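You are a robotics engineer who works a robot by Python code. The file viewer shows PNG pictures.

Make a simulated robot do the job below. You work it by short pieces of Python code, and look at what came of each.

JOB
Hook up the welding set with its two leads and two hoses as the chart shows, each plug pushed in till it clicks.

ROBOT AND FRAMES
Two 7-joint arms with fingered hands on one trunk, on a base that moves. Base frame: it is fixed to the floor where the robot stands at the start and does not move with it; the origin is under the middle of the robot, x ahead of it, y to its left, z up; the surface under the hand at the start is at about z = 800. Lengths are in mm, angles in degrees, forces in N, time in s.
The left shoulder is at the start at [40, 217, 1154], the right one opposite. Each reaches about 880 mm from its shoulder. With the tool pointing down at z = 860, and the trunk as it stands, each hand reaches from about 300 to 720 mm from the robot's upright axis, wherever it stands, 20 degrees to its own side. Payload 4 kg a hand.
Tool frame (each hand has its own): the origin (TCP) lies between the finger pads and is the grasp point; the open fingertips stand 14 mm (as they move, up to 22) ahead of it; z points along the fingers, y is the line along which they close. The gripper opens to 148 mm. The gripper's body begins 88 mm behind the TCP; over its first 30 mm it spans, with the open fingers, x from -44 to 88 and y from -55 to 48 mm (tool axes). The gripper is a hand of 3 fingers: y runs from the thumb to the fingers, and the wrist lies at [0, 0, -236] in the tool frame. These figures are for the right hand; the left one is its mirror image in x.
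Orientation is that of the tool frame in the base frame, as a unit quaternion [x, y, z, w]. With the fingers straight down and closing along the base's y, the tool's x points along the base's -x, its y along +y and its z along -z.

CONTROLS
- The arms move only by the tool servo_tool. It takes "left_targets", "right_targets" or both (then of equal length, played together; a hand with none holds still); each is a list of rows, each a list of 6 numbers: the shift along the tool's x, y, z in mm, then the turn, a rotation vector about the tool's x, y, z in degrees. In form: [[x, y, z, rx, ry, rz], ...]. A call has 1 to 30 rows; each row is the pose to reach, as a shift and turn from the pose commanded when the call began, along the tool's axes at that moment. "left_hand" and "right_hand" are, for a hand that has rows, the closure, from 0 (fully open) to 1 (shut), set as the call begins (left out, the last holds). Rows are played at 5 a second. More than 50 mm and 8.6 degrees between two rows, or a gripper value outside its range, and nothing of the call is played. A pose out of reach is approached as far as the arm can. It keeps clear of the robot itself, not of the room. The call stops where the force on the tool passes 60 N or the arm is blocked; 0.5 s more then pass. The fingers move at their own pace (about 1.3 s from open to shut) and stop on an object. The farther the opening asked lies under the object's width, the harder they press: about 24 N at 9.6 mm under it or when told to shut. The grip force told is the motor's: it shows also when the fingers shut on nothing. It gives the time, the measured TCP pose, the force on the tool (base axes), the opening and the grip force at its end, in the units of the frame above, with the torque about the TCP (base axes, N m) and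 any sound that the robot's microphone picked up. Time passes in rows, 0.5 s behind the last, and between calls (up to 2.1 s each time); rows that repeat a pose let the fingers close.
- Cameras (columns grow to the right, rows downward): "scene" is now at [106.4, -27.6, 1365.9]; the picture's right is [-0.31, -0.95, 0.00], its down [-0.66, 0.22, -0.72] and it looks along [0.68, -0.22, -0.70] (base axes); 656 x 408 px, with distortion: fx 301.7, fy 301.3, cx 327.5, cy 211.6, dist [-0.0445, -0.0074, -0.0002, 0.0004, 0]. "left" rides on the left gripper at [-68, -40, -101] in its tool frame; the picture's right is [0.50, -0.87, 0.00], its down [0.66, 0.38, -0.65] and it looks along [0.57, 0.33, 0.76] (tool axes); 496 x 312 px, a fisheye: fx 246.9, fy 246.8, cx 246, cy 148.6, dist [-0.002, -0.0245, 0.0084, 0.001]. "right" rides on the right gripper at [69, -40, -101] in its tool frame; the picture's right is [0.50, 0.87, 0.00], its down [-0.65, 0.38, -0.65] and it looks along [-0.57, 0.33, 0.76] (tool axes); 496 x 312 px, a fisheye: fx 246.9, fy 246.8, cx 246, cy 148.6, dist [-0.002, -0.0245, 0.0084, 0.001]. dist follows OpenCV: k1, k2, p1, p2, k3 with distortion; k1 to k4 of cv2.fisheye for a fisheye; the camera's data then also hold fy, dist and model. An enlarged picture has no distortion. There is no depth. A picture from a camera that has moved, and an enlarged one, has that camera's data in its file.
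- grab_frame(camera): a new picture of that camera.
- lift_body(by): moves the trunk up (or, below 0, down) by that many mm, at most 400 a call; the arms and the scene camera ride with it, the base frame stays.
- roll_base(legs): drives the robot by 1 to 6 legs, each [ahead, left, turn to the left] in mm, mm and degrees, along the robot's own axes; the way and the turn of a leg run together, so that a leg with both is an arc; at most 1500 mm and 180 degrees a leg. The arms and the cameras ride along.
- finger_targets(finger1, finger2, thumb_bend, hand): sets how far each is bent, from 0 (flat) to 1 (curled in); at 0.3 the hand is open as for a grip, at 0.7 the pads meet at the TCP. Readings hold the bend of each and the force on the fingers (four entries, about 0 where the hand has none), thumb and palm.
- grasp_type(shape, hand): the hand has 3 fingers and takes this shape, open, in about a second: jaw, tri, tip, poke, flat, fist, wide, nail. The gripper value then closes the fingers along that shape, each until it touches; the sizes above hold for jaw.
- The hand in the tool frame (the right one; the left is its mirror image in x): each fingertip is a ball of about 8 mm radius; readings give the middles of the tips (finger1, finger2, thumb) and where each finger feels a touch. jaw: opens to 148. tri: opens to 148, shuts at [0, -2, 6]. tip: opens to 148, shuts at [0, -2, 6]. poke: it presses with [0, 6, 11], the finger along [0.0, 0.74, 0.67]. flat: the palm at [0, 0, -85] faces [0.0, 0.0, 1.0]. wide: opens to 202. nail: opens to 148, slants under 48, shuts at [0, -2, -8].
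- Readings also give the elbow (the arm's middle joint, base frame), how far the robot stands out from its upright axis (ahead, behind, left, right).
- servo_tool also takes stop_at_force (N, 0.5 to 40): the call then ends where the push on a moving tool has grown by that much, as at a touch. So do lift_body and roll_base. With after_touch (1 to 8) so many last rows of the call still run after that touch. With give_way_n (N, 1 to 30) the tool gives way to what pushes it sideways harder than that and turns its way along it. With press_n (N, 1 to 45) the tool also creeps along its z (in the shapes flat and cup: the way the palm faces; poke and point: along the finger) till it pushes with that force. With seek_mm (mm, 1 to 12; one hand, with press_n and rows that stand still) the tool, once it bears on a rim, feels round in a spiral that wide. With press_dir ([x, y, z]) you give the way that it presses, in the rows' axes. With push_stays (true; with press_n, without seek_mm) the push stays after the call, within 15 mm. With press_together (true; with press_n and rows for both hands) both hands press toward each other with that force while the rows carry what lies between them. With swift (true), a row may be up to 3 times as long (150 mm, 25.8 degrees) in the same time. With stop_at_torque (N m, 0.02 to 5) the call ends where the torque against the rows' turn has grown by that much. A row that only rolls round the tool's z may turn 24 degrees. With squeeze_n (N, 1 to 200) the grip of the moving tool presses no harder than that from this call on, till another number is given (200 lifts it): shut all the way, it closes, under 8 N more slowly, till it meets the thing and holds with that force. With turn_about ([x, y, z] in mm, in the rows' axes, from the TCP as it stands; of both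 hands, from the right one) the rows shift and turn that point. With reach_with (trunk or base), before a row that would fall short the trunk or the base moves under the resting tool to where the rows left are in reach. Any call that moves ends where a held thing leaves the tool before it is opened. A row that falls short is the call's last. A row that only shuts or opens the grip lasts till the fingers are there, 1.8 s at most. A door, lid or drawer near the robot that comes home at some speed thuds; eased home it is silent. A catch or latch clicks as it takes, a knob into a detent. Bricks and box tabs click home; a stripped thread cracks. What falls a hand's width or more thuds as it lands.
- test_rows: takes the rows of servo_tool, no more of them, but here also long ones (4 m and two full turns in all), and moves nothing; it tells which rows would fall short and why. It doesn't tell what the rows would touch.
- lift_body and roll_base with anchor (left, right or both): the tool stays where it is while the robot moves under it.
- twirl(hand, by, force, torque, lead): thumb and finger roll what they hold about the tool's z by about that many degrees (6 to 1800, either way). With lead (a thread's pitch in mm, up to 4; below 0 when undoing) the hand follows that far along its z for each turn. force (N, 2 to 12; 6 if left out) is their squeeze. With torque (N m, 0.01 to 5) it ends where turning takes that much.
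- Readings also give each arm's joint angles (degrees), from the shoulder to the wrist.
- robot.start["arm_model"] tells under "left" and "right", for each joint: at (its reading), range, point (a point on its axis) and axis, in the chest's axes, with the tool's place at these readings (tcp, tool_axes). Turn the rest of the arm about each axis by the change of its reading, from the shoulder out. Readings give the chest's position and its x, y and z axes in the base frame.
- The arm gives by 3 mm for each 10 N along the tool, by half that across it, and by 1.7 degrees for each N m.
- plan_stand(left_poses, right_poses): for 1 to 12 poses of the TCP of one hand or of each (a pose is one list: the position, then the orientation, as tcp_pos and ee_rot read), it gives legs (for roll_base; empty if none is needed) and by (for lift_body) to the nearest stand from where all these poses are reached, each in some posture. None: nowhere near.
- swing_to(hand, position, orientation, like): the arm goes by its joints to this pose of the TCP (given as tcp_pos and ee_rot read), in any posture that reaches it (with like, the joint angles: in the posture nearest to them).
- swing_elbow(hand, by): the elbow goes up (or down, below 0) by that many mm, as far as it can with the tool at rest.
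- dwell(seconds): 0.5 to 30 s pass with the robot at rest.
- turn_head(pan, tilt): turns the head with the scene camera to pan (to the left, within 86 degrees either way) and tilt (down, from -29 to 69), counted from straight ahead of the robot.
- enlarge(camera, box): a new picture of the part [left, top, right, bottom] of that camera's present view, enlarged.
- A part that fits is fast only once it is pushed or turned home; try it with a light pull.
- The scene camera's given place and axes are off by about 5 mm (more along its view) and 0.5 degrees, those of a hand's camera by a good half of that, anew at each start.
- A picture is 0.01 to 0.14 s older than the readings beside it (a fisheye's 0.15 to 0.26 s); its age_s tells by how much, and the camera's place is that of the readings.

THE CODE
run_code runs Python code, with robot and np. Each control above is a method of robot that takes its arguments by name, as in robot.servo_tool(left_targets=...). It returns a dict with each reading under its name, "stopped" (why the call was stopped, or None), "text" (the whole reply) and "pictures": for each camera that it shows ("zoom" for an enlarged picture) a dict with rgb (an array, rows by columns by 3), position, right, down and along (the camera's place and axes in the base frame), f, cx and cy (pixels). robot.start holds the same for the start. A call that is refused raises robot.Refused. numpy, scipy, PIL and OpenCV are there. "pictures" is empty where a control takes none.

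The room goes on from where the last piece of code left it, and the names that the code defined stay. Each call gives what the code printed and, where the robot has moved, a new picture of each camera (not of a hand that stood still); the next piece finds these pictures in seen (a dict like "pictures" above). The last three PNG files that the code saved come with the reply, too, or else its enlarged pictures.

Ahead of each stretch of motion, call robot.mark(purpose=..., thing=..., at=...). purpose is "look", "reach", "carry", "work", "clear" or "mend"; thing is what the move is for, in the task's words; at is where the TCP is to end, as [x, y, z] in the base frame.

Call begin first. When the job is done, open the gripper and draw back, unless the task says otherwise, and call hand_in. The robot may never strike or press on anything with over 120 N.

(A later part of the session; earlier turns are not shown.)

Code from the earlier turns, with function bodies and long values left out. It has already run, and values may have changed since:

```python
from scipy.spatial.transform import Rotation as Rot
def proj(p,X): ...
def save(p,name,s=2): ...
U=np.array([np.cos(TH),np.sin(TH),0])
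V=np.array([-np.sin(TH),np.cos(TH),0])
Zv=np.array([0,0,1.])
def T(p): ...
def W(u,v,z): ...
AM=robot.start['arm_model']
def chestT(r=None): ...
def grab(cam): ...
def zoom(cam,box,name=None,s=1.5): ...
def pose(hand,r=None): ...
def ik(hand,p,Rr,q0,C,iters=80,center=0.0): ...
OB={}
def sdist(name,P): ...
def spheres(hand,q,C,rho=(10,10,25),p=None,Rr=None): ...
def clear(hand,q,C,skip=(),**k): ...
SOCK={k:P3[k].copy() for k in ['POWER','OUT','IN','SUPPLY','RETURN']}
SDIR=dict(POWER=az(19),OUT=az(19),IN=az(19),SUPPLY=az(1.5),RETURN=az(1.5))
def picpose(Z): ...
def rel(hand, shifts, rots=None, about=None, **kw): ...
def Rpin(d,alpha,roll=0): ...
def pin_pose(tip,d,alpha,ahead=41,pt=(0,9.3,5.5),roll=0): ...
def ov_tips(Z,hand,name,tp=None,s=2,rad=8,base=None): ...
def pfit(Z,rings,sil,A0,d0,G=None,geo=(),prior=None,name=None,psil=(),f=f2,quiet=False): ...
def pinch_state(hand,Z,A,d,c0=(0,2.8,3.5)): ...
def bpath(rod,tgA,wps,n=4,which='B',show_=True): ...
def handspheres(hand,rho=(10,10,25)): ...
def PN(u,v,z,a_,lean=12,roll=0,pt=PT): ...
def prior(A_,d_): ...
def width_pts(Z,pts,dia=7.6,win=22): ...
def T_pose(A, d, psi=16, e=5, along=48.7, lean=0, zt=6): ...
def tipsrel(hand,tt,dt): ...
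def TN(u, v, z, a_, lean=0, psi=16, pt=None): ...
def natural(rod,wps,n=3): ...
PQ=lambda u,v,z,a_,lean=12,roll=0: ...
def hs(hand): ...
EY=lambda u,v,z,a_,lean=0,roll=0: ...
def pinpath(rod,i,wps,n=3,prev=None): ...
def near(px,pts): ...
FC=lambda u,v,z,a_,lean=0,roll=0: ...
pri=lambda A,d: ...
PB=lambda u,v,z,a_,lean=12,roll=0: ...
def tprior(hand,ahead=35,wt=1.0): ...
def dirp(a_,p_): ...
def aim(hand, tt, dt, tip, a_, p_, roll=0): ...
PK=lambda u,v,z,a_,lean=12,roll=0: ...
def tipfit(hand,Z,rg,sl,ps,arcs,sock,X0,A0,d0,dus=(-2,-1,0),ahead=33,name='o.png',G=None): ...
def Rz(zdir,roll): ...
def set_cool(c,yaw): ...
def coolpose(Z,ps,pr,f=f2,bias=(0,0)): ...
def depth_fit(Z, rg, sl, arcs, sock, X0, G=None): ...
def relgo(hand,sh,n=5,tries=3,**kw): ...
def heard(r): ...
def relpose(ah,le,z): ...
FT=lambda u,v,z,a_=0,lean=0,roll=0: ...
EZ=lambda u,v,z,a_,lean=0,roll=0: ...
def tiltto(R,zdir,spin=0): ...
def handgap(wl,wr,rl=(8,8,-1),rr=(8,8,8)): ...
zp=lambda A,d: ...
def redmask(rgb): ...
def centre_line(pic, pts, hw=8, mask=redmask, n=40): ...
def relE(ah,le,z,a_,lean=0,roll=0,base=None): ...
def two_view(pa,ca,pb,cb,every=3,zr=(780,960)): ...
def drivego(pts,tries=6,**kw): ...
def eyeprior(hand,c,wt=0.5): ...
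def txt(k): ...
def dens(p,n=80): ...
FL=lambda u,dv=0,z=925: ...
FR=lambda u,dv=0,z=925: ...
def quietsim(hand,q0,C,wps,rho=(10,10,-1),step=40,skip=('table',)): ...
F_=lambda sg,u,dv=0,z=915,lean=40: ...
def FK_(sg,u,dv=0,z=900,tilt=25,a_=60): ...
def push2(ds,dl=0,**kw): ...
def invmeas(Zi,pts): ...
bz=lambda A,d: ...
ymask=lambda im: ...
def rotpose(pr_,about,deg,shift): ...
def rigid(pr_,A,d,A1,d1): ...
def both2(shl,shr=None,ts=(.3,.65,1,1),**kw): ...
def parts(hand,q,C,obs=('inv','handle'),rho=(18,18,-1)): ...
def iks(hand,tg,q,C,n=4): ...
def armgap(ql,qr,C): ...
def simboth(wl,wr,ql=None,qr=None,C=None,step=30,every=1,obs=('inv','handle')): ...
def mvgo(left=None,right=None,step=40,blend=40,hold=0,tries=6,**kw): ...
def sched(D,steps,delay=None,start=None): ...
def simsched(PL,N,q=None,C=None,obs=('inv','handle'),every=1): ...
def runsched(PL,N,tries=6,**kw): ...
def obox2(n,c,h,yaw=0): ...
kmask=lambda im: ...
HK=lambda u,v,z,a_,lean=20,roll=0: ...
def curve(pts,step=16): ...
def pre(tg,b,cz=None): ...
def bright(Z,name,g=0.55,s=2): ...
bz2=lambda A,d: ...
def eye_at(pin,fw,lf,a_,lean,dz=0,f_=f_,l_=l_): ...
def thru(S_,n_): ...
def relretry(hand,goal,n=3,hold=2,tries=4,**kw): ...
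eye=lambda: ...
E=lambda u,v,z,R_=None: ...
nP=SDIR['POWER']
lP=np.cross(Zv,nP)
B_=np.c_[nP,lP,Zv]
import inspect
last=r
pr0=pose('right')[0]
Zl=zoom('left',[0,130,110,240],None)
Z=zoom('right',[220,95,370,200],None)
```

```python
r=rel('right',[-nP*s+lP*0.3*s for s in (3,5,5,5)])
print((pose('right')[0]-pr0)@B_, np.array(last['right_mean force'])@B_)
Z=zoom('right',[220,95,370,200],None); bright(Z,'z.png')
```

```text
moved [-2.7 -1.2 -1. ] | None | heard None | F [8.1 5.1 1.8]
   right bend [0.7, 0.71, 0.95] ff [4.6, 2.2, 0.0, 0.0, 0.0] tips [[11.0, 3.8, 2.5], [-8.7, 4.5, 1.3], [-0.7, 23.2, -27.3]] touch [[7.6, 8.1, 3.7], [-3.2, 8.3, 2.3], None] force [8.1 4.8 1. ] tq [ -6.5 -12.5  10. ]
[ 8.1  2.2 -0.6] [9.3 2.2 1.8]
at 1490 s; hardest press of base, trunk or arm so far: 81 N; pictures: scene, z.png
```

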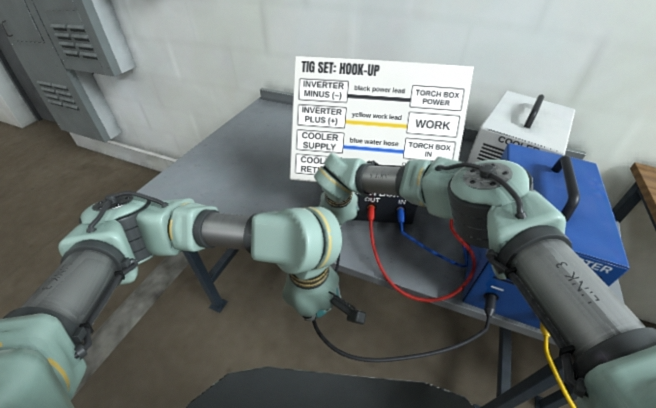

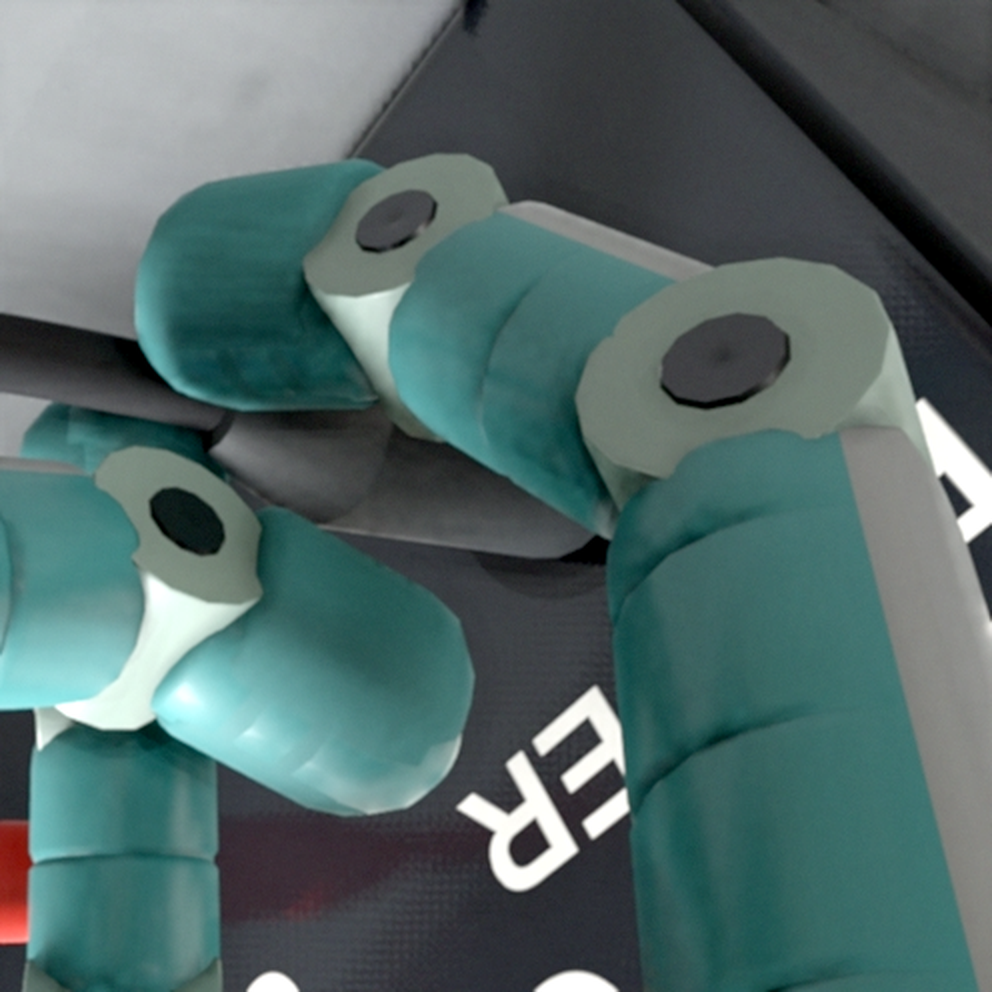

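```python
robot.mark(purpose='clear',thing='black power lead plug',at=[float(x) for x in pose('right')[0]])
r=robot.finger_targets(finger1=0.55,finger2=0.55,hand='right'); last=r; hs('right'); hs('left'); print(r['stopped'],r.get('heard'),T(pose('right')[0]),T(pose('left')[0]))
Z=zoom('right',[220,95,370,200],None); bright(Z,'z.png')
print({k:T(v) for k,v in SOCK.items()}); print({k:T(v) for k,v in SDIR.items()})
```

```text
right bend [0.55, 0.55, 0.93] ff [0.0, 0.1, 0.0, 0.0, 0.0] tips [[31.3, 17.9, 5.1], [-30.4, 17.6, 6.6], [-0.7, 23.2, -27.3]] touch None force [ 0.   0.9 -0.1] tq [ 19.1   6.  -10. ]
   left bend [0.73, 0.74, 1.0] ff [0.0, 0.0, 0.0, 0.1, 0.1] tips [[-5.2, -1.5, 0.3], [3.0, -2.6, -0.4], [-0.1, 28.0, -40.9]] touch None force [-1.4 -0.5  0. ] tq [ 10.1  34.6 -40. ]
None None [380.3  45.8 855.4] [106.4 -21.6 907.9]
{'POWER': array([435.4,  66.8, 861.9]), 'OUT': array([464.5, -18. , 862.5]), 'IN': array([490.9, -93.6, 862.7]), 'SUPPLY': array([ 719.3, -344. ,  864.2]), 'RETURN': array([ 722.3, -453.6,  862.9]), 'PLUS': array([ 312.5, -450. ,  861. ]), 'MINUS': array([ 312.5, -340. ,  861. ]), 'WORK': array([ 481., -555.,  861.])}
{'POWER': array([0.9, 0.3, 0. ]), 'OUT': array([0.9, 0.3, 0. ]), 'IN': array([0.9, 0.3, 0. ]), 'SUPPLY': array([ 1. , -0.2,  0. ]), 'RETURN': array([ 1. , -0.2,  0. ]), 'PLUS': array([ 1., -0.,  0.]), 'MINUS': array([ 1., -0.,  0.]), 'WORK': array([ 1. , -0.1,  0. ])}
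at 1491 s; hardest press of base, trunk or arm so far: 81 N; pictures: scene, right, z.png
```

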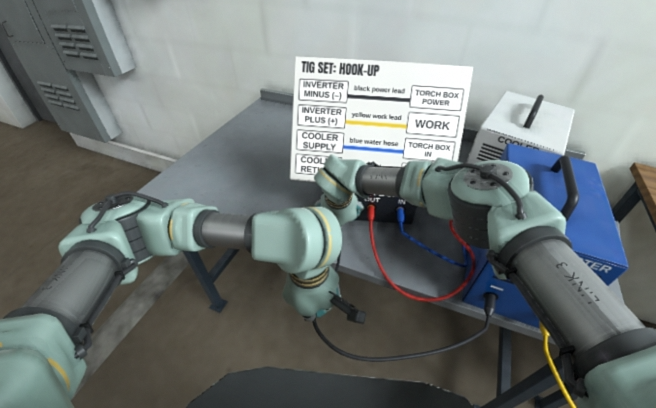

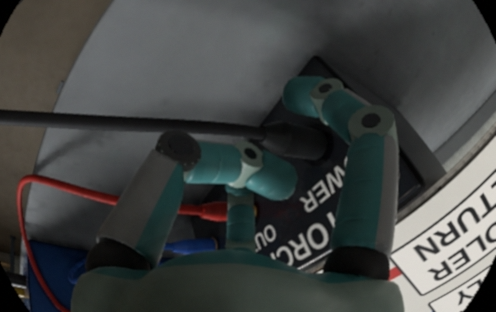

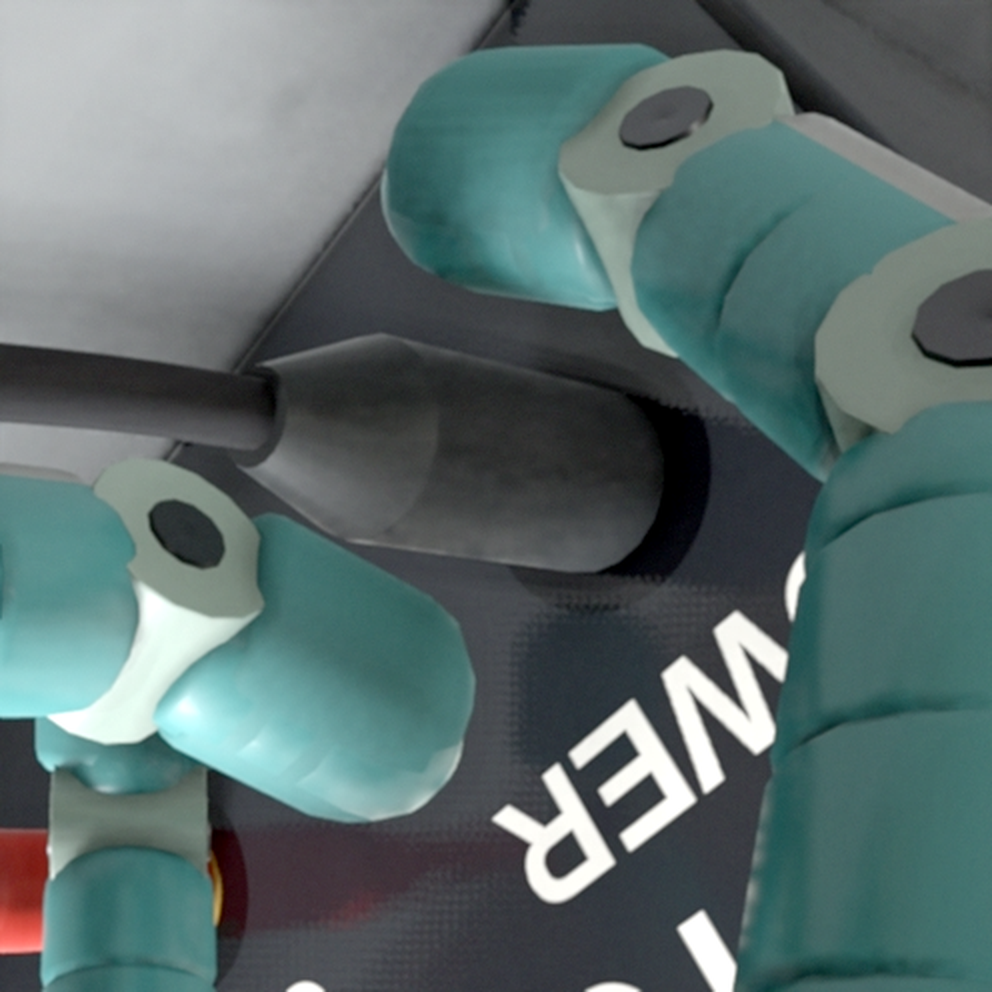

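```python
for k,v in OB.items(): print(k,v)
(pl_,Rl),(pr_,Rr)=pose('left'),pose('right')
wr=[(pr_-25*nP+60*Zv,Rr),(W(300,-10,1010),Rr),(W(250,-130,1060),Rr)]
wl=[(W(118,-32,815),Rl)]
PL,N=sched({'left':wl,'right':wr},{'left':14,'right':36}); print(N); q=simsched(PL,N)
```

```text
inv (array([ 471., -396.,  926.]), array([[ 1., -0.,  0.],
       [ 0.,  1.,  0.],
       [ 0.,  0.,  1.]]), array([158.,  99., 125.]))
handle (array([ 471., -396., 1078.]), array([[ 1., -0.,  0.],
       [ 0.,  1.,  0.],
       [ 0.,  0.,  1.]]), array([93., 11., 26.]))
cooler (array([ 872.9, -370.4,  911. ]), array([[ 1. ,  0.2,  0. ],
       [-0.2,  1. , -0. ],
       [-0. ,  0. ,  1. ]]), array([157., 108., 109.]))
chandle (array([ 872.9, -370.4, 1046. ]), array([[ 1. ,  0.2,  0. ],
       [-0.2,  1. , -0. ],
       [-0. ,  0. ,  1. ]]), array([85., 11., 26.]))
work (array([ 557., -566.,  855.]), array([[ 1. ,  0.1,  0. ],
       [-0.1,  1. , -0. ],
       [-0. ,  0. ,  1. ]]), array([78., 49., 54.]))
table (array([665.,  30., 779.]), array([[ 1., -0.,  0.],
       [ 0.,  1.,  0.],
       [ 0.,  0.,  1.]]), array([378., 705.,  22.]))
torch (array([555.7,  15.6, 866. ]), array([[ 0.9, -0.3,  0. ],
       [ 0.3,  0.9,  0. ],
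       [ 0. ,  0. ,  1. ]]), array([ 97., 134.,  65.]))
chartbase (array([558.7,  20.9, 933. ]), array([[ 1. , -0.3,  0. ],
       [ 0.3,  1. ,  0. ],
       [ 0. ,  0. ,  1. ]]), array([100., 212.,   3.]))
chart (array([ 539. ,   13.5, 1065. ]), array([[ 0.5, -0.3, -0.8],
       [ 0.2,  1. , -0.3],
       [ 0.9,  0. ,  0.5]]), array([149.4, 212. ,   3. ]))
wall (array([1150., 1000., 1200.]), array([[1., 0., 0.],
       [0., 1., 0.],
       [0., 0., 1.]]), array([ 100., 2500., 1200.]))
wallbox (array([1090., 1450., 1600.]), array([[1., 0., 0.],
       [0., 1., 0.],
       [0., 0., 1.]]), array([ 70., 300., 340.]))
rail (array([1062.,  100.,  820.]), array([[ 1., -0.,  0.],
       [ 0.,  1.,  0.],
       [ 0.,  0.,  1.]]), array([ 12., 650.,  25.]))
11
0 [array([107., -22., 902.]), array([374.,  44., 871.])] err [0, 0] mg [20, 21] gap (114, 'fore', 'fore') L {} R {}
1 [array([109., -24., 890.]), array([362.,  38., 901.])] err [0, 0] mg [21, 23] gap (100, 'fore', 'fore') L {} R {}
2 [array([110., -25., 878.]), array([348.,  30., 929.])] err [0, 0] mg [22, 26] gap (94, 'fore', 'fore') L {} R {}
3 [array([112., -26., 866.]), array([332.,  17., 956.])] err [0, 0] mg [24, 28] gap (90, 'fore', 'fore') L {} R {}
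4 [array([113., -28., 854.]), array([317.,   4., 982.])] err [0, 0] mg [25, 30] gap (83, 'fore', 'cam') L {} R {}
5 [array([115., -29., 842.]), array([ 302.,  -14., 1005.])] err [0, 0] mg [26, 33] gap (64, 'fore', 'cam') L {} R {}
6 [array([116., -30., 829.]), array([ 288.,  -39., 1022.])] err [0, 0] mg [28, 37] gap (50, 'fore', 'cam') L {} R {}
7 [array([117., -31., 820.]), array([ 276.,  -67., 1034.])] err [0, 0] mg [29, 34] gap (44, 'fore', 'cam') L {} R {}
8 [array([118., -32., 815.]), array([ 264.,  -96., 1046.])] err [0, 0] mg [30, 28] gap (48, 'fore', 'cam') L {} R {}
9 [array([118., -32., 815.]), array([ 255., -119., 1055.])] err [0, 0] mg [30, 23] gap (56, 'fore', 'cam') L {} R {}
10 [array([118., -32., 815.]), array([ 250., -130., 1060.])] err [0, 0] mg [30, 21] gap (62, 'fore', 'cam') L {} R {}
at 1491 s; hardest press of base, trunk or arm so far: 81 N; pictures: none, as the robot has not moved
```

```python
C=chestT(last); q0=np.array(last['right_joint angles'],float); rgq=np.array(AM['right']['range'])
Jr=SOCK['RETURN']+8*Zv; Jm=Jr-25*SDIR['RETURN']
cam0=np.array([69,-40,-101.]); cr=np.array([[.5,.87,0],[-.65,.38,-.65],[-.57,.33,.76]])
def los(a,b,obs=('inv','handle','chart')):
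    X=a+(b-a)*np.linspace(0.03,1,80)[:,None]; Xt=np.array([T(x) for x in X])
    return min(sdist(o,X).min() for o in obs)
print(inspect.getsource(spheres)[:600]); print(los(Jr,W(560,-330,1300)),los(Jr,W(200,-330,1300)), sdist('inv',np.array([W(471,-396,926)])), sdist('inv',np.array([[471,-396,926.]])))
```

```text
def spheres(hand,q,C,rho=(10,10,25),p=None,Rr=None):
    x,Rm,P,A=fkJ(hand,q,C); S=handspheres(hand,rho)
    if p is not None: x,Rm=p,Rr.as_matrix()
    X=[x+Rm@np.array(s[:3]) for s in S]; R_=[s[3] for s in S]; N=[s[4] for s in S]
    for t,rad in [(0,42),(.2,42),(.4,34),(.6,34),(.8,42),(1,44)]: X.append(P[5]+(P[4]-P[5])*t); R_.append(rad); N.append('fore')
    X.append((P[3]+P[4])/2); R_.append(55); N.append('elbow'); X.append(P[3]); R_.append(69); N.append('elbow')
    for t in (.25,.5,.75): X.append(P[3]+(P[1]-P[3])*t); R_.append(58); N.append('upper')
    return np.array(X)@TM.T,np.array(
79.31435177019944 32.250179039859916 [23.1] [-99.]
at 1491 s; hardest press of base, trunk or arm so far: 81 N; pictures: none, as the robot has not moved
```

```python
def los(a,b,obs=('inv','handle','chart')):
    X=T(a)+(T(b)-T(a))*np.linspace(0.03,1,120)[:,None]
    return min(sdist(o,X).min() for o in obs)
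rng=np.random.default_rng(1); res=[]
for it in range(6000):
    camp=W(rng.uniform(430,620),rng.uniform(-480,-200),rng.uniform(1100,1400))
    if los(Jm,camp)<6: continue
    azv=rng.uniform(-40,30); dd=np.cos(np.radians(azv))*U+np.sin(np.radians(azv))*V; Rr_=Rpin(dd,rng.uniform(15,70),rng.uniform(-25,25))
    v_=cr@Rr_.inv().apply(Jr-camp); hx,hy=np.degrees(np.arctan2(v_[0],v_[2])),np.degrees(np.arctan2(v_[1],v_[2]))
    if abs(hx)>22 or not -27<hy<6: continue
    P_=camp-Rr_.apply(cam0); q,e=ik('right',P_,Rr_,q0,C,center=0.1)
    if e>1: continue
    mg=np.minimum(q-rgq[:,0],rgq[:,1]-q).min(); cl=clear('right',q,C,skip=('table',),rho=(40,40,40))[0]
    if mg<10 or cl[0]<60: continue
    res.append((np.linalg.norm(P_-pr_)+2*np.degrees((Rr_*Rr.inv()).magnitude()),P_,Rr_,q,mg,cl,hx,hy))
res.sort(key=lambda x:x[0]); print(len(res))
for x in res[:8]: print(round(x[0]),T(x[1]),'z',T(x[2].apply([0,0,1])*10),'y',T(x[2].apply([0,1,0])*10),x[3].round(),round(x[4]),x[5],round(x[6]),round(x[7]))
```

```text
7
645 [ 628.  -333.5 1175.3] z [ 5.4  0.1 -8.4] y [ 7.6 -4.4  4.8] [ 107.   26. -107.   30. -108.   80. -154.] 18 (82, 'handle', 'finger') -12 -15
666 [ 570.4 -286.2 1250.2] z [ 4.7  0.3 -8.8] y [ 6.8 -6.5  3.4] [ 116.   24. -109.   38. -110.   95. -138.] 34 (136, 'chart', 'finger') -1 -13
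669 [ 610.6 -298.2 1213.7] z [ 6.5 -1.6 -7.4] y [ 5.4 -6.   6. ] [ 113.   26. -112.   49. -125.   83. -119.] 35 (112, 'chart', 'finger') -15 -17
721 [ 615.7 -284.3 1305.1] z [ 6.4  0.2 -7.7] y [ 6.1 -6.2  4.9] [ 116.   17. -106.   19. -112.   86. -147.] 17 (142, 'chart', 'finger') -16 -11
722 [ 618.  -332.4 1270.4] z [ 6.3 -1.4 -7.7] y [ 6.  -5.4  5.9] [ 116.   23. -113.   32. -117.   86. -141.] 30 (151, 'handle', 'finger') -20 -23
727 [ 606.5 -399.6 1205.3] z [ 4.6  0.5 -8.9] y [ 6.9 -6.5  3.2] [ 110.   28. -111.   19. -102.   91. -158.] 14 (76, 'handle', 'finger') -5 -21
732 [ 577.9 -409.8 1225. ] z [ 4.4 -0.  -9. ] y [ 7.1 -6.2  3.4] [ 117.   35. -113.   37. -108.   94. -151.] 21 (93, 'handle', 'finger') -2 -26
at 1491 s; hardest press of base, trunk or arm so far: 81 N; pictures: none, as the robot has not moved
```

```python
LOOK=(res[1][1],res[1][2])
wr=[(pr_-22*nP+55*Zv,Rr),(W(345,5,985),Rr)]; wl=[(W(118,-32,815),Rl)]
PL,N=sched({'left':wl,'right':wr},{'left':16,'right':25}); q=simsched(PL,N,obs=('inv','handle','chart','chartbase','torch'))
robot.mark(purpose='clear',thing='black power lead',at=[float(x) for x in wr[-1][0]])
r=runsched(PL,N,stop_at_force=15) if False else runsched(PL,N)
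hs('left'); hs('right'); print(r.get('heard'))
```

```text
0 [array([107., -22., 901.]), array([376.,  44., 867.])] err [0, 0] mg [20, 20] gap (115, 'fore', 'fore') L {} R {'finger': 43, 'thumb': 45}
1 [array([109., -24., 887.]), array([368.,  41., 890.])] err [0, 0] mg [21, 22] gap (105, 'fore', 'fore') L {} R {'finger': 52, 'thumb': 55}
2 [array([111., -25., 873.]), array([360.,  35., 913.])] err [0, 0] mg [23, 24] gap (101, 'fore', 'fore') L {} R {'finger': 61, 'thumb': 63}
3 [array([112., -27., 859.]), array([355.,  27., 936.])] err [0, 0] mg [24, 26] gap (106, 'fore', 'fore') L {} R {}
4 [array([114., -29., 846.]), array([350.,  17., 958.])] err [0, 0] mg [26, 28] gap (114, 'fore', 'fore') L {} R {}
5 [array([116., -30., 832.]), array([347.,   9., 976.])] err [0, 0] mg [28, 30] gap (112, 'fore', 'cam') L {} R {}
6 [array([117., -31., 821.]), array([345.,   5., 985.])] err [0, 0] mg [29, 30] gap (110, 'fore', 'cam') L {} R {}
7 [array([118., -32., 815.]), array([345.,   5., 985.])] err [0, 0] mg [30, 30] gap (111, 'fore', 'cam') L {} R {}
t 1494.1 stopped: None | base [-229. -198.] 18.8 | L [117.8 -32.6 816. ] F [-1.3 -0.1 -0.7] | R [346.    4.8 986.6] F [-0.   0.8  0.4]
left at [117.8 -32.6 816. ] err [-0.2 -0.6  1. ] deg 0.1 q [54.6, 21.6, -82.4, 115.0, 93.3, -119.9, 126.4]
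right at [346.    4.8 986.6] err [ 1.  -0.2  1.6] deg 0.0 q [100.4, 7.6, -111.4, 82.6, -121.3, 77.7, -123.0]
   left bend [0.73, 0.74, 1.0] ff [0.1, 0.0, 0.0, 0.0, 0.0] tips [[-5.2, -1.5, 0.3], [4.1, -3.1, -1.5], [-0.1, 28.0, -40.9]] touch None force [-1.3 -0.1 -0.7] tq [-28.6  -9.  -10. ]
   right bend [0.55, 0.55, 0.94] ff [0.0, 0.1, 0.0, 0.0, 0.0] tips [[31.3, 17.9, 5.1], [-30.4, 17.6, 6.6], [-0.5, 22.5, -23.7]] touch None force [-0.   0.8  0.4] tq [ 3.5 22.1 20. ]
None
at 1494 s; hardest press of base, trunk or arm so far: 81 N; pictures: scene, right, left
```

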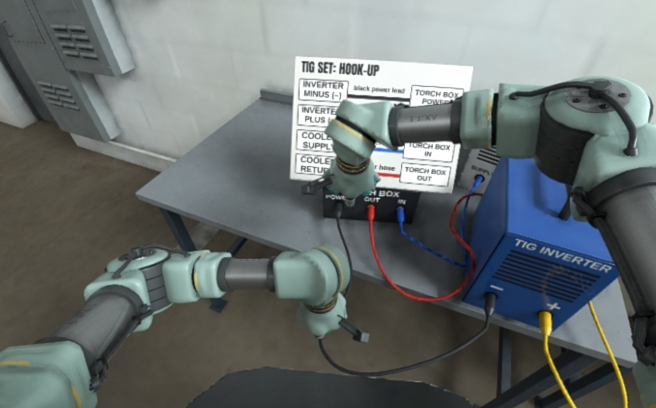

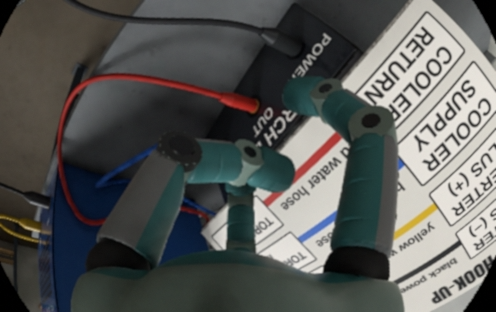

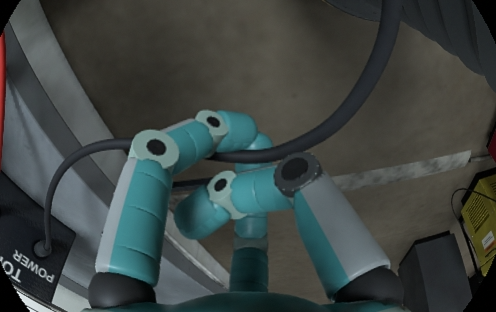

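```python
robot.mark(purpose='clear',thing='black power lead',at=[float(x) for x in pose('left')[0]])
r=robot.finger_targets(finger1=0.5,finger2=0.5,hand='left'); last=r; hs('left'); print(r['stopped'],r.get('heard'))
g=grab('scene'); save(g,'s.png',2); g=grab('left'); save(g,'l.png',2)
```

```text
left bend [0.51, 0.51, 1.0] ff [0.0, 0.1, 0.0, 0.1, 0.1] tips [[-38.0, 21.8, 6.2], [37.1, 21.7, 5.7], [0.1, 28.0, -39.1]] touch None force [0.2 0.8 0.1] tq [12.5 -6.5  0. ]
None None
at 1497 s; hardest press of base, trunk or arm so far: 81 N; pictures: scene, left, s.png, l.png
```

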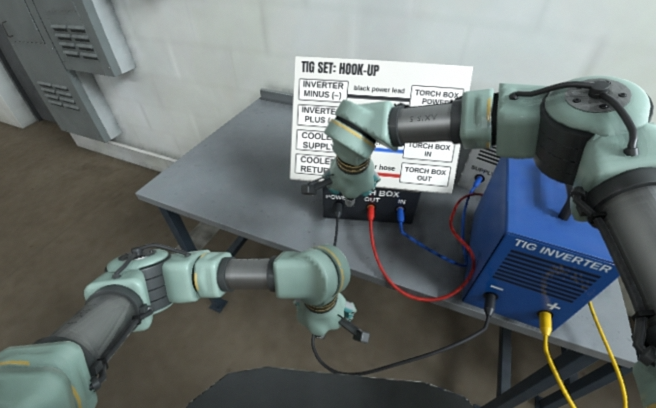

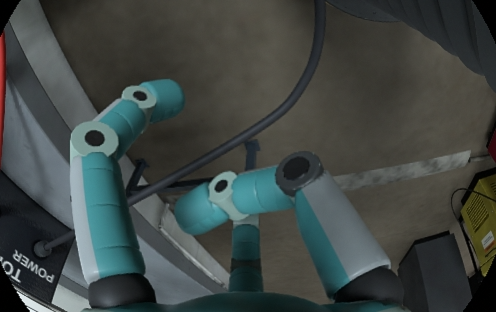

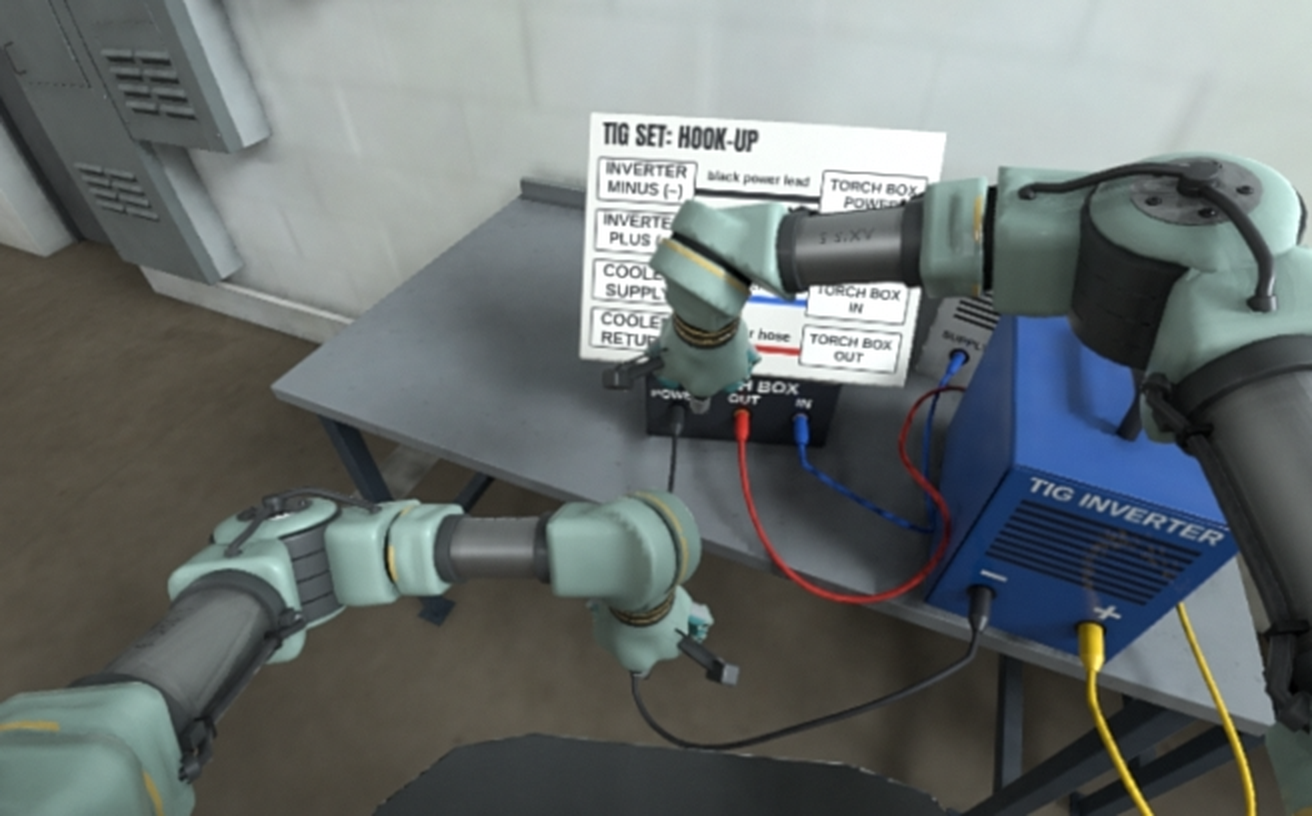

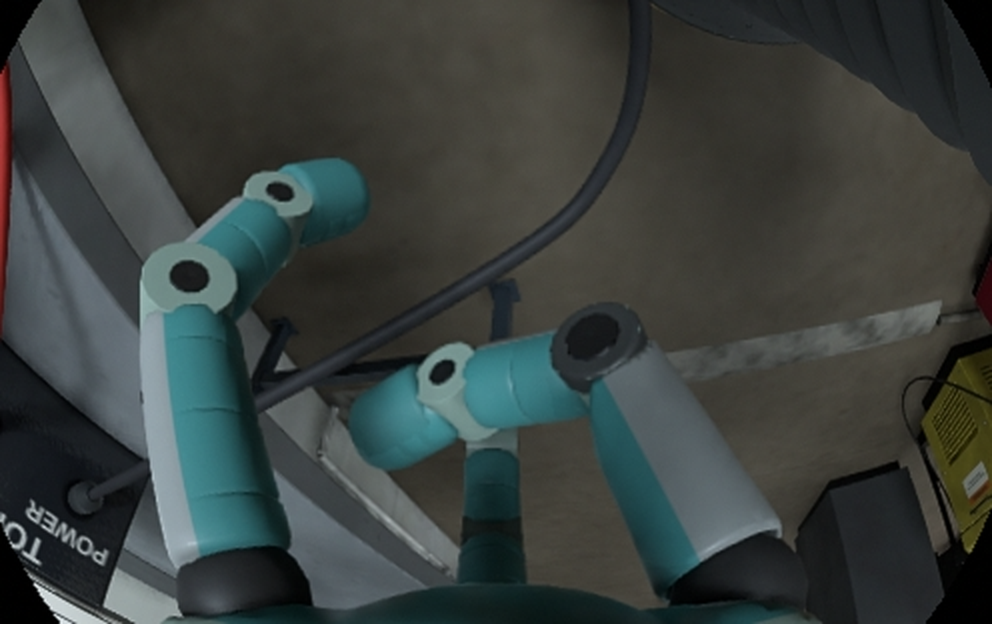

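```python
(pl_,Rl),(pr_,Rr)=pose('left'),pose('right')
from scipy.spatial.transform import Slerp
sl_=Slerp([0,1],Rot.concatenate([Rr,LOOK[1]]))
wr=[(W(400,-150,1140),sl_([.45])[0]),LOOK]; wl=[(pl_+70*Zv+W(0,10,0),Rl),(W(120,130,980),Rl)]
PL,N=sched({'left':wl,'right':wr},{'left':24,'right':40}); q=simsched(PL,N,obs=('inv','handle','chart','chartbase','torch','cooler','chandle')); print(q)
for i in range(0,N,2):
    print(i, min(sdist(o,np.array([T(PL['right'][0][i]+PL['right'][1][i].apply(p)) for p in [(79,49,14),(-79,49,14),(0,-90,14),(0,49,14)]])).min() for o in ('inv','handle','chart')).round())
```

```text
0 [array([118., -31., 827.]), array([ 351.,   -9., 1000.])] err [0, 0] mg [28, 32] gap (113, 'fore', 'cam') L {} R {}
1 [array([118., -28., 850.]), array([ 360.,  -37., 1028.])] err [0, 0] mg [26, 36] gap (117, 'fore', 'cam') L {} R {}
2 [array([118., -21., 872.]), array([ 370.,  -64., 1055.])] err [0, 0] mg [24, 37] gap (126, 'fore', 'cam') L {} R {}
3 [array([118.,  -8., 891.]), array([ 380.,  -92., 1082.])] err [0, 0] mg [23, 37] gap (142, 'fore', 'cam') L {} R {}
4 [array([119.,   9., 906.]), array([ 389., -119., 1109.])] err [0, 0] mg [22, 38] gap (166, 'fore', 'cam') L {} R {}
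5 [array([119.,  29., 918.]), array([ 403., -146., 1135.])] err [0, 0] mg [21, 38] gap (201, 'fore', 'cam') L {} R {}
6 [array([119.,  48., 930.]), array([ 426., -171., 1157.])] err [0, 0] mg [21, 38] gap (246, 'fore', 'cam') L {} R {}
7 [array([119.,  68., 942.]), array([ 454., -193., 1175.])] err [0, 0] mg [21, 37] gap (295, 'fore', 'cam') L {} R {}
8 [array([120.,  87., 954.]), array([ 481., -215., 1193.])] err [0, 0] mg [21, 37] gap (345, 'fore', 'cam') L {} R {}
9 [array([120., 107., 966.]), array([ 509., -237., 1211.])] err [0, 0] mg [21, 37] gap (396, 'fore', 'cam') L {} R {}
10 [array([120., 122., 975.]), array([ 537., -260., 1229.])] err [0, 0] mg [22, 37] gap (416, 'upper', 'upper') L {} R {}
11 [array([120., 130., 980.]), array([ 559., -277., 1243.])] err [0, 0] mg [23, 36] gap (413, 'upper', 'upper') L {} R {}
12 [array([120., 130., 980.]), array([ 570., -286., 1250.])] err [0, 0] mg [23, 33] gap (409, 'upper', 'upper') L {} R {}
{'left': array([  73.8,   44.5,  -72. ,  120.9,  122.1, -124. ,  113.6]), 'right': array([ 116.8,   24.3, -110.3,   37.5, -109.2,   94.4, -138.3])}
0 82.0
2 102.0
4 113.0
6 106.0
8 109.0
10 102.0
12 125.0
at 1497 s; hardest press of base, trunk or arm so far: 81 N; pictures: none, as the robot has not moved
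```

```python
robot.mark(purpose='look',thing='red hose plug in COOLER RETURN, hidden behind the inverter',at=[float(x) for x in LOOK[0]])
r=runsched(PL,N,left_hand=0.0,right_hand=0.0); print(r.get('heard')); hs('left'); hs('right')
g=grab('right'); save(g,'r.png',2); print(proj(g,Jr),proj(g,SOCK['SUPPLY']),proj(g,SOCK['WORK']))
g2=grab('scene'); save(g2,'s.png',2)
```

```text
t 1500.2 stopped: None | base [-229. -198.] 18.8 | L [119.  130.8 981.5] F [-0.1  0.9  0.7] | R [ 566.  -282.7 1250.6] F [-0.  -0.3 -0.3]
left at [119.  130.8 981.5] err [-1.   0.8  1.5] deg 0.0 q [75.0, 45.3, -73.1, 122.2, 122.1, -122.8, 113.8]
right at [ 566.  -282.7 1250.6] err [-4.4  3.5  0.4] deg 0.3 q [118.0, 25.9, -109.8, 42.7, -110.8, 94.8, -135.1]
None
   left bend [0.3, 0.3, 0.3] ff [0.0, 0.0, 0.1, 0.0, 0.0] tips [[-71.7, 40.9, 5.6], [71.3, 40.9, 5.8], [0.2, -81.8, 5.1]] touch None force [-0.1  0.9  0.7] tq [  0.   0. -10.]
   right bend [0.3, 0.3, 0.3] ff [0.0, 0.1, 0.0, 0.0, 0.1] tips [[71.4, 40.7, 5.8], [-70.4, 40.3, 5.0], [-0.3, -81.6, 6.1]] touch None force [-0.  -0.3 -0.3] tq [-16.1 -15.6  40. ]
[[241.5  91.8]] [[229.3  46.6]] [[159.  166.6]]
at 1500 s; hardest press of base, trunk or arm so far: 81 N; pictures: scene, right, left, r.png, s.png
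```

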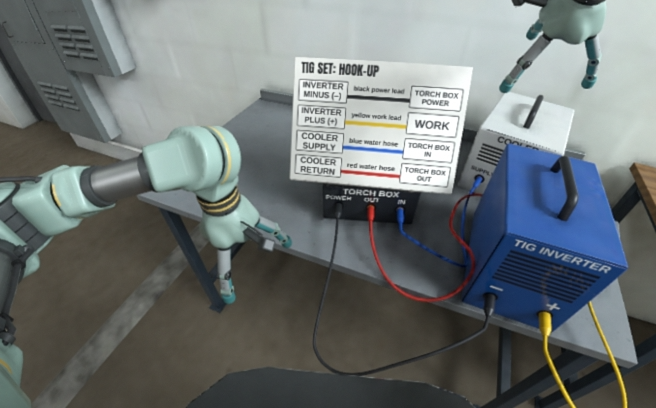

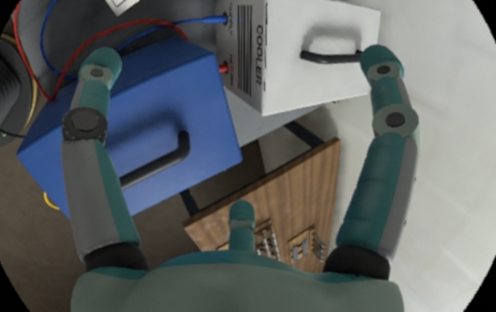

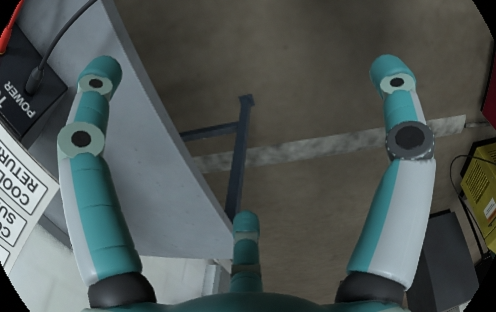

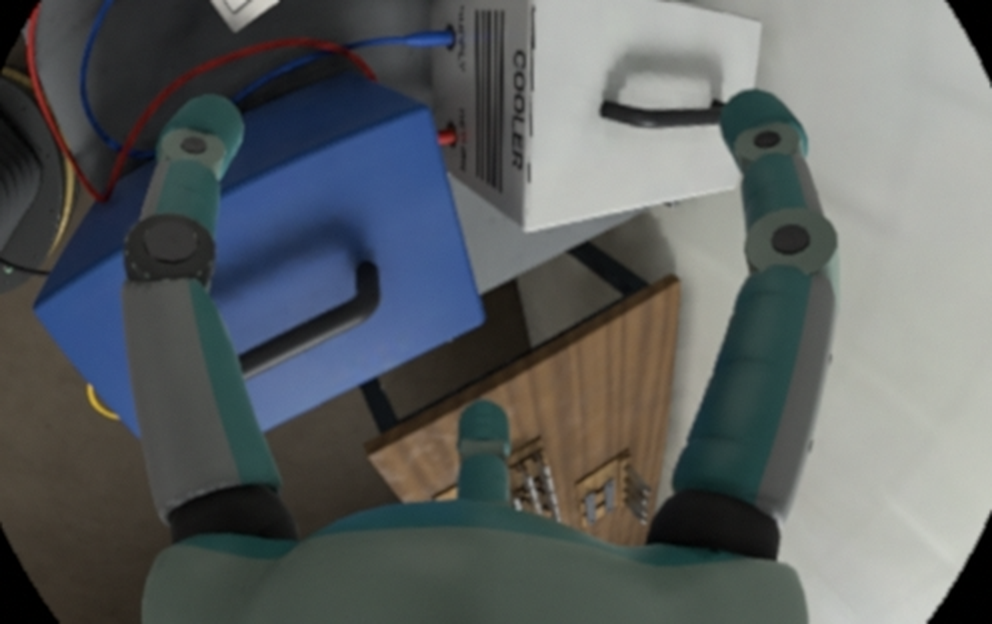

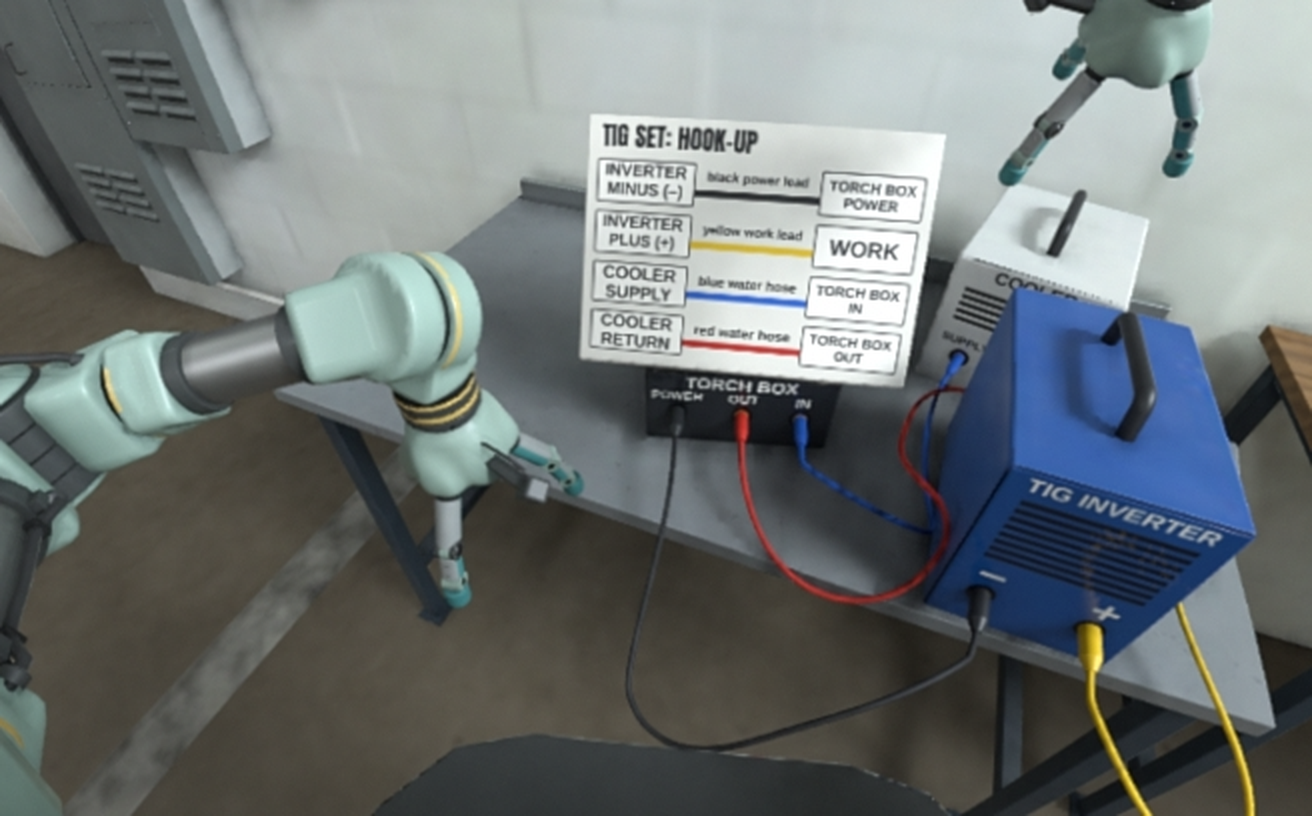

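```python
Za=zoom('right',[190,5,270,85],None); bright(Za,'za.png',0.7)
Zb=zoom('scene',[320,175,420,240],None); bright(Zb,'zb.png',0.6)
Zc=zoom('scene',[470,275,570,345],None); bright(Zc,'zc.png',0.7)
print(picpose(g)['right_tcp_pos'] if isinstance(picpose(g),dict) else picpose(g))
```

```text
[ 456.7 -440.6 1249.7]
at 1500 s; hardest press of base, trunk or arm so far: 81 N; pictures: za.png, zb.png, zc.png
```

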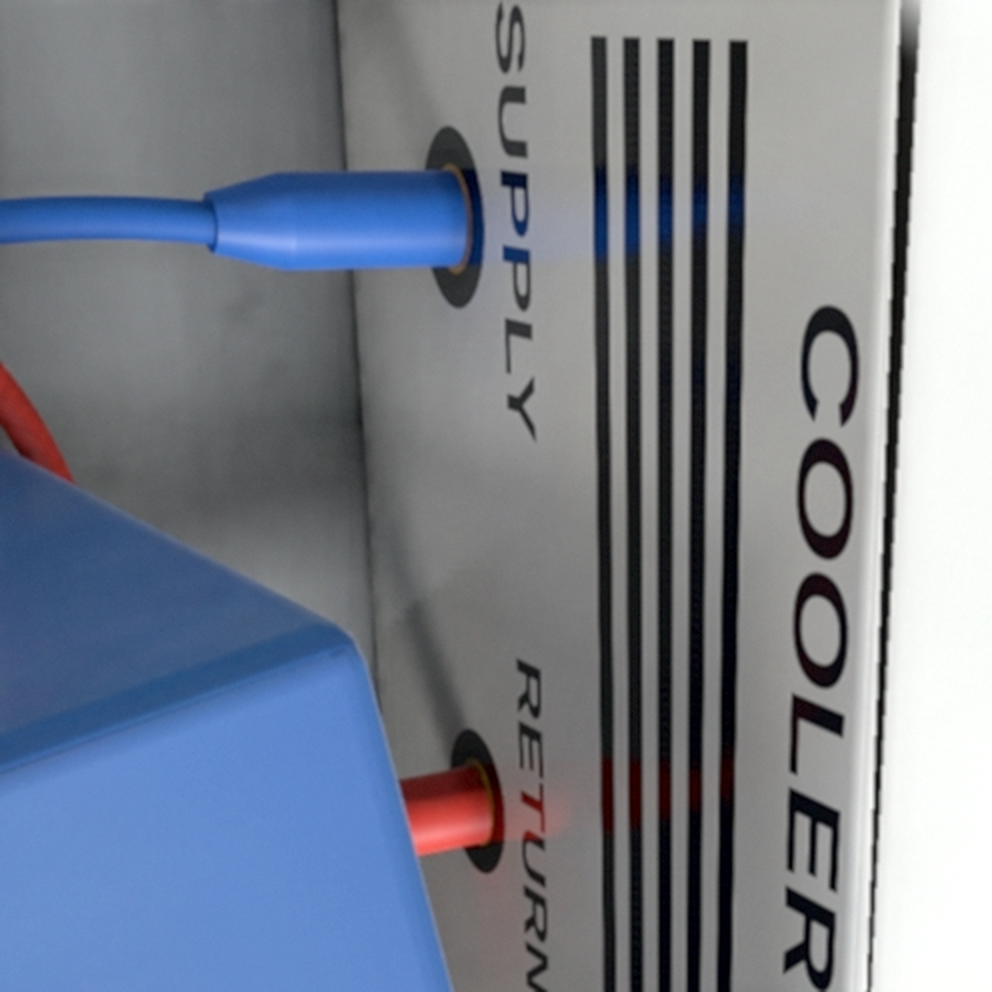

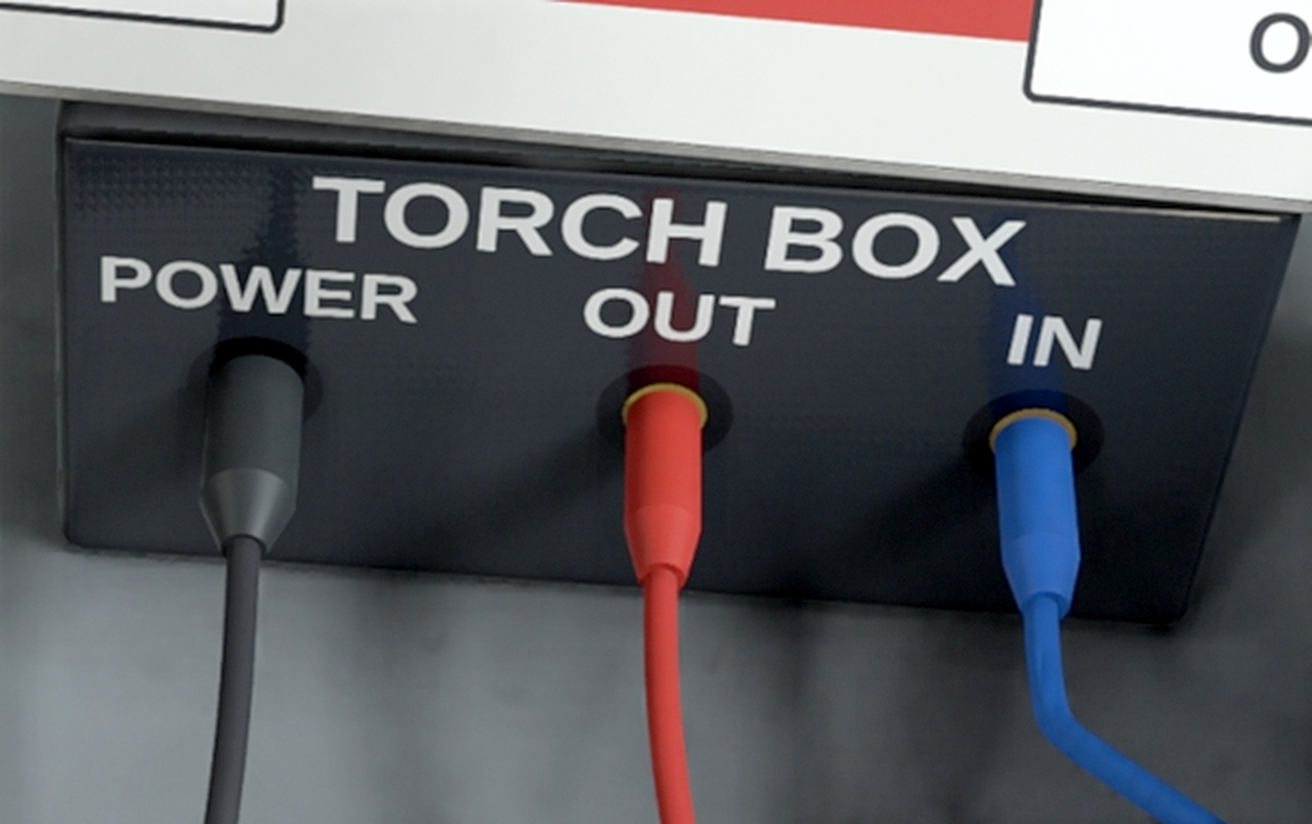

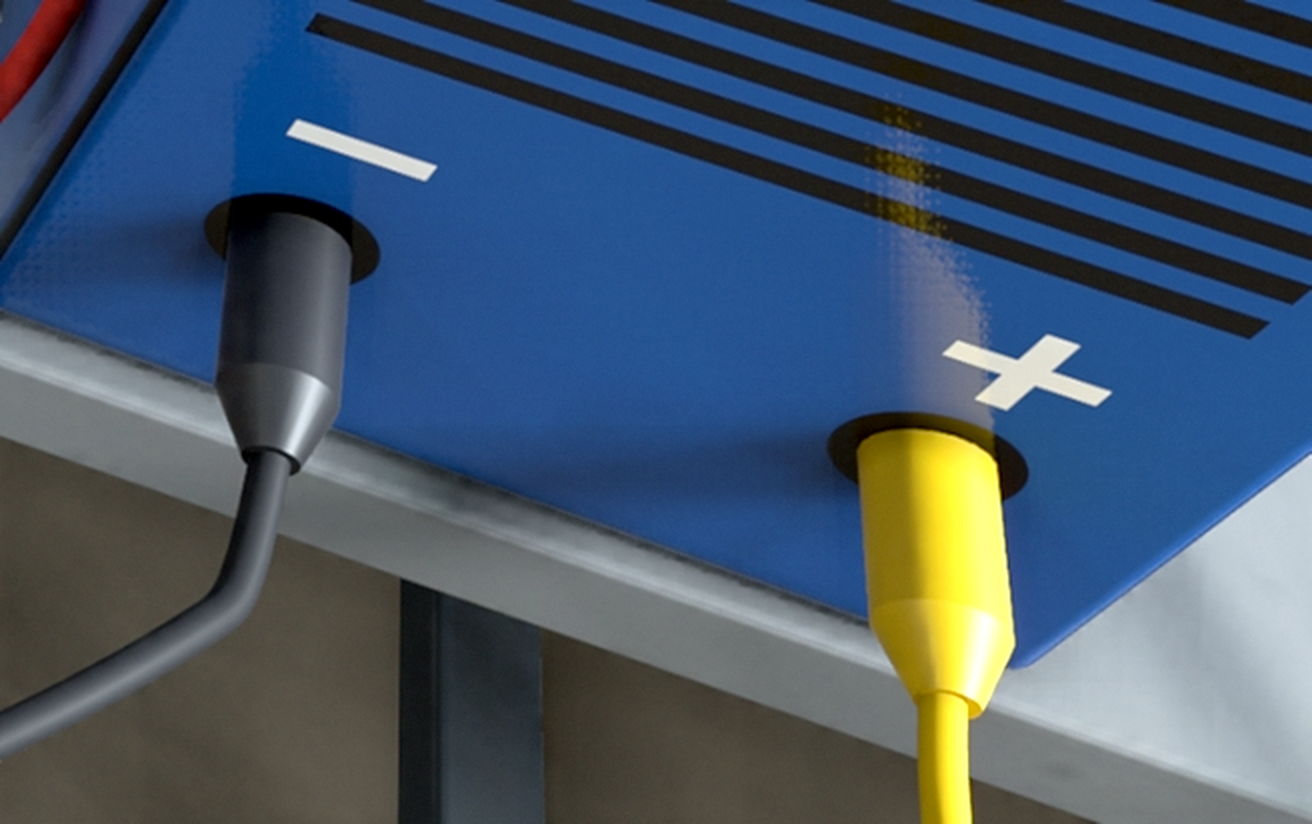

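```python
pr_,Rr=pose('right'); C=chestT(last); q0=np.array(last['right_joint angles'],float)
for azv,ln in [(10,22),(0,25),(-15,25),(-30,28)]:
    dd=np.cos(np.radians(azv))*U+np.sin(np.radians(azv))*V; Re=Rpin(dd,ln)
    for Pe in (W(240,-600,1120),W(270,-620,1100)):
        camp=Pe+Re.apply(cam0); v_=cr@Re.inv().apply(SOCK['WORK']-camp)
        q,e=ik('right',Pe,Re,q0,C,center=0.1)
        print(azv,T(Pe),'cam',T(camp).round(),'ang',np.degrees(np.arctan2(v_[:2],v_[2])).round(),'los',round(los(SOCK['WORK']-20*U,camp)),q.round(),round(e),np.minimum(q-rgq[:,0],rgq[:,1]-q).min().round())
```

```text
10 [ 240. -600. 1120.] cam [ 154. -545. 1199.] ang [ 15. -22.] los 54 [  46.  118.  -44.  123. -101.   76. -171.] 36 1.0
10 [ 270. -620. 1100.] cam [ 184. -565. 1179.] ang [ 16. -25.] los 60 [  49.  112.  -47.  116. -105.   78. -171.] 59 1.0
0 [ 240. -600. 1120.] cam [ 161. -531. 1195.] ang [ 17. -28.] los 47 [  77.  108.  -60.  127. -122.   99. -171.] 0 1.0
0 [ 270. -620. 1100.] cam [ 191. -551. 1175.] ang [ 17. -31.] los 56 [  68.  108.  -59.  120. -119.   89. -171.] 0 1.0
-15 [ 240. -600. 1120.] cam [ 182. -513. 1195.] ang [ 21. -36.] los 36 [ 126.  102.  -97.  130. -148.  131. -171.] 0 1.0
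-15 [ 270. -620. 1100.] cam [ 212. -533. 1175.] ang [ 21. -39.] los 45 [ 128.  102. -104.  123. -147.  122. -171.] 0 1.0
-30 [ 240. -600. 1120.] cam [ 203. -499. 1190.] ang [ 22. -46.] los 26 [ 140.  100. -112.  133. -163.  145. -162.] 0 1.0
-30 [ 270. -620. 1100.] cam [ 233. -519. 1170.] ang [ 21. -48.] los 36 [ 146.  101. -122.  127. -162.  136. -162.] 0 2.0
at 1500 s; hardest press of base, trunk or arm so far: 81 N; pictures: none, as the robot has not moved
```

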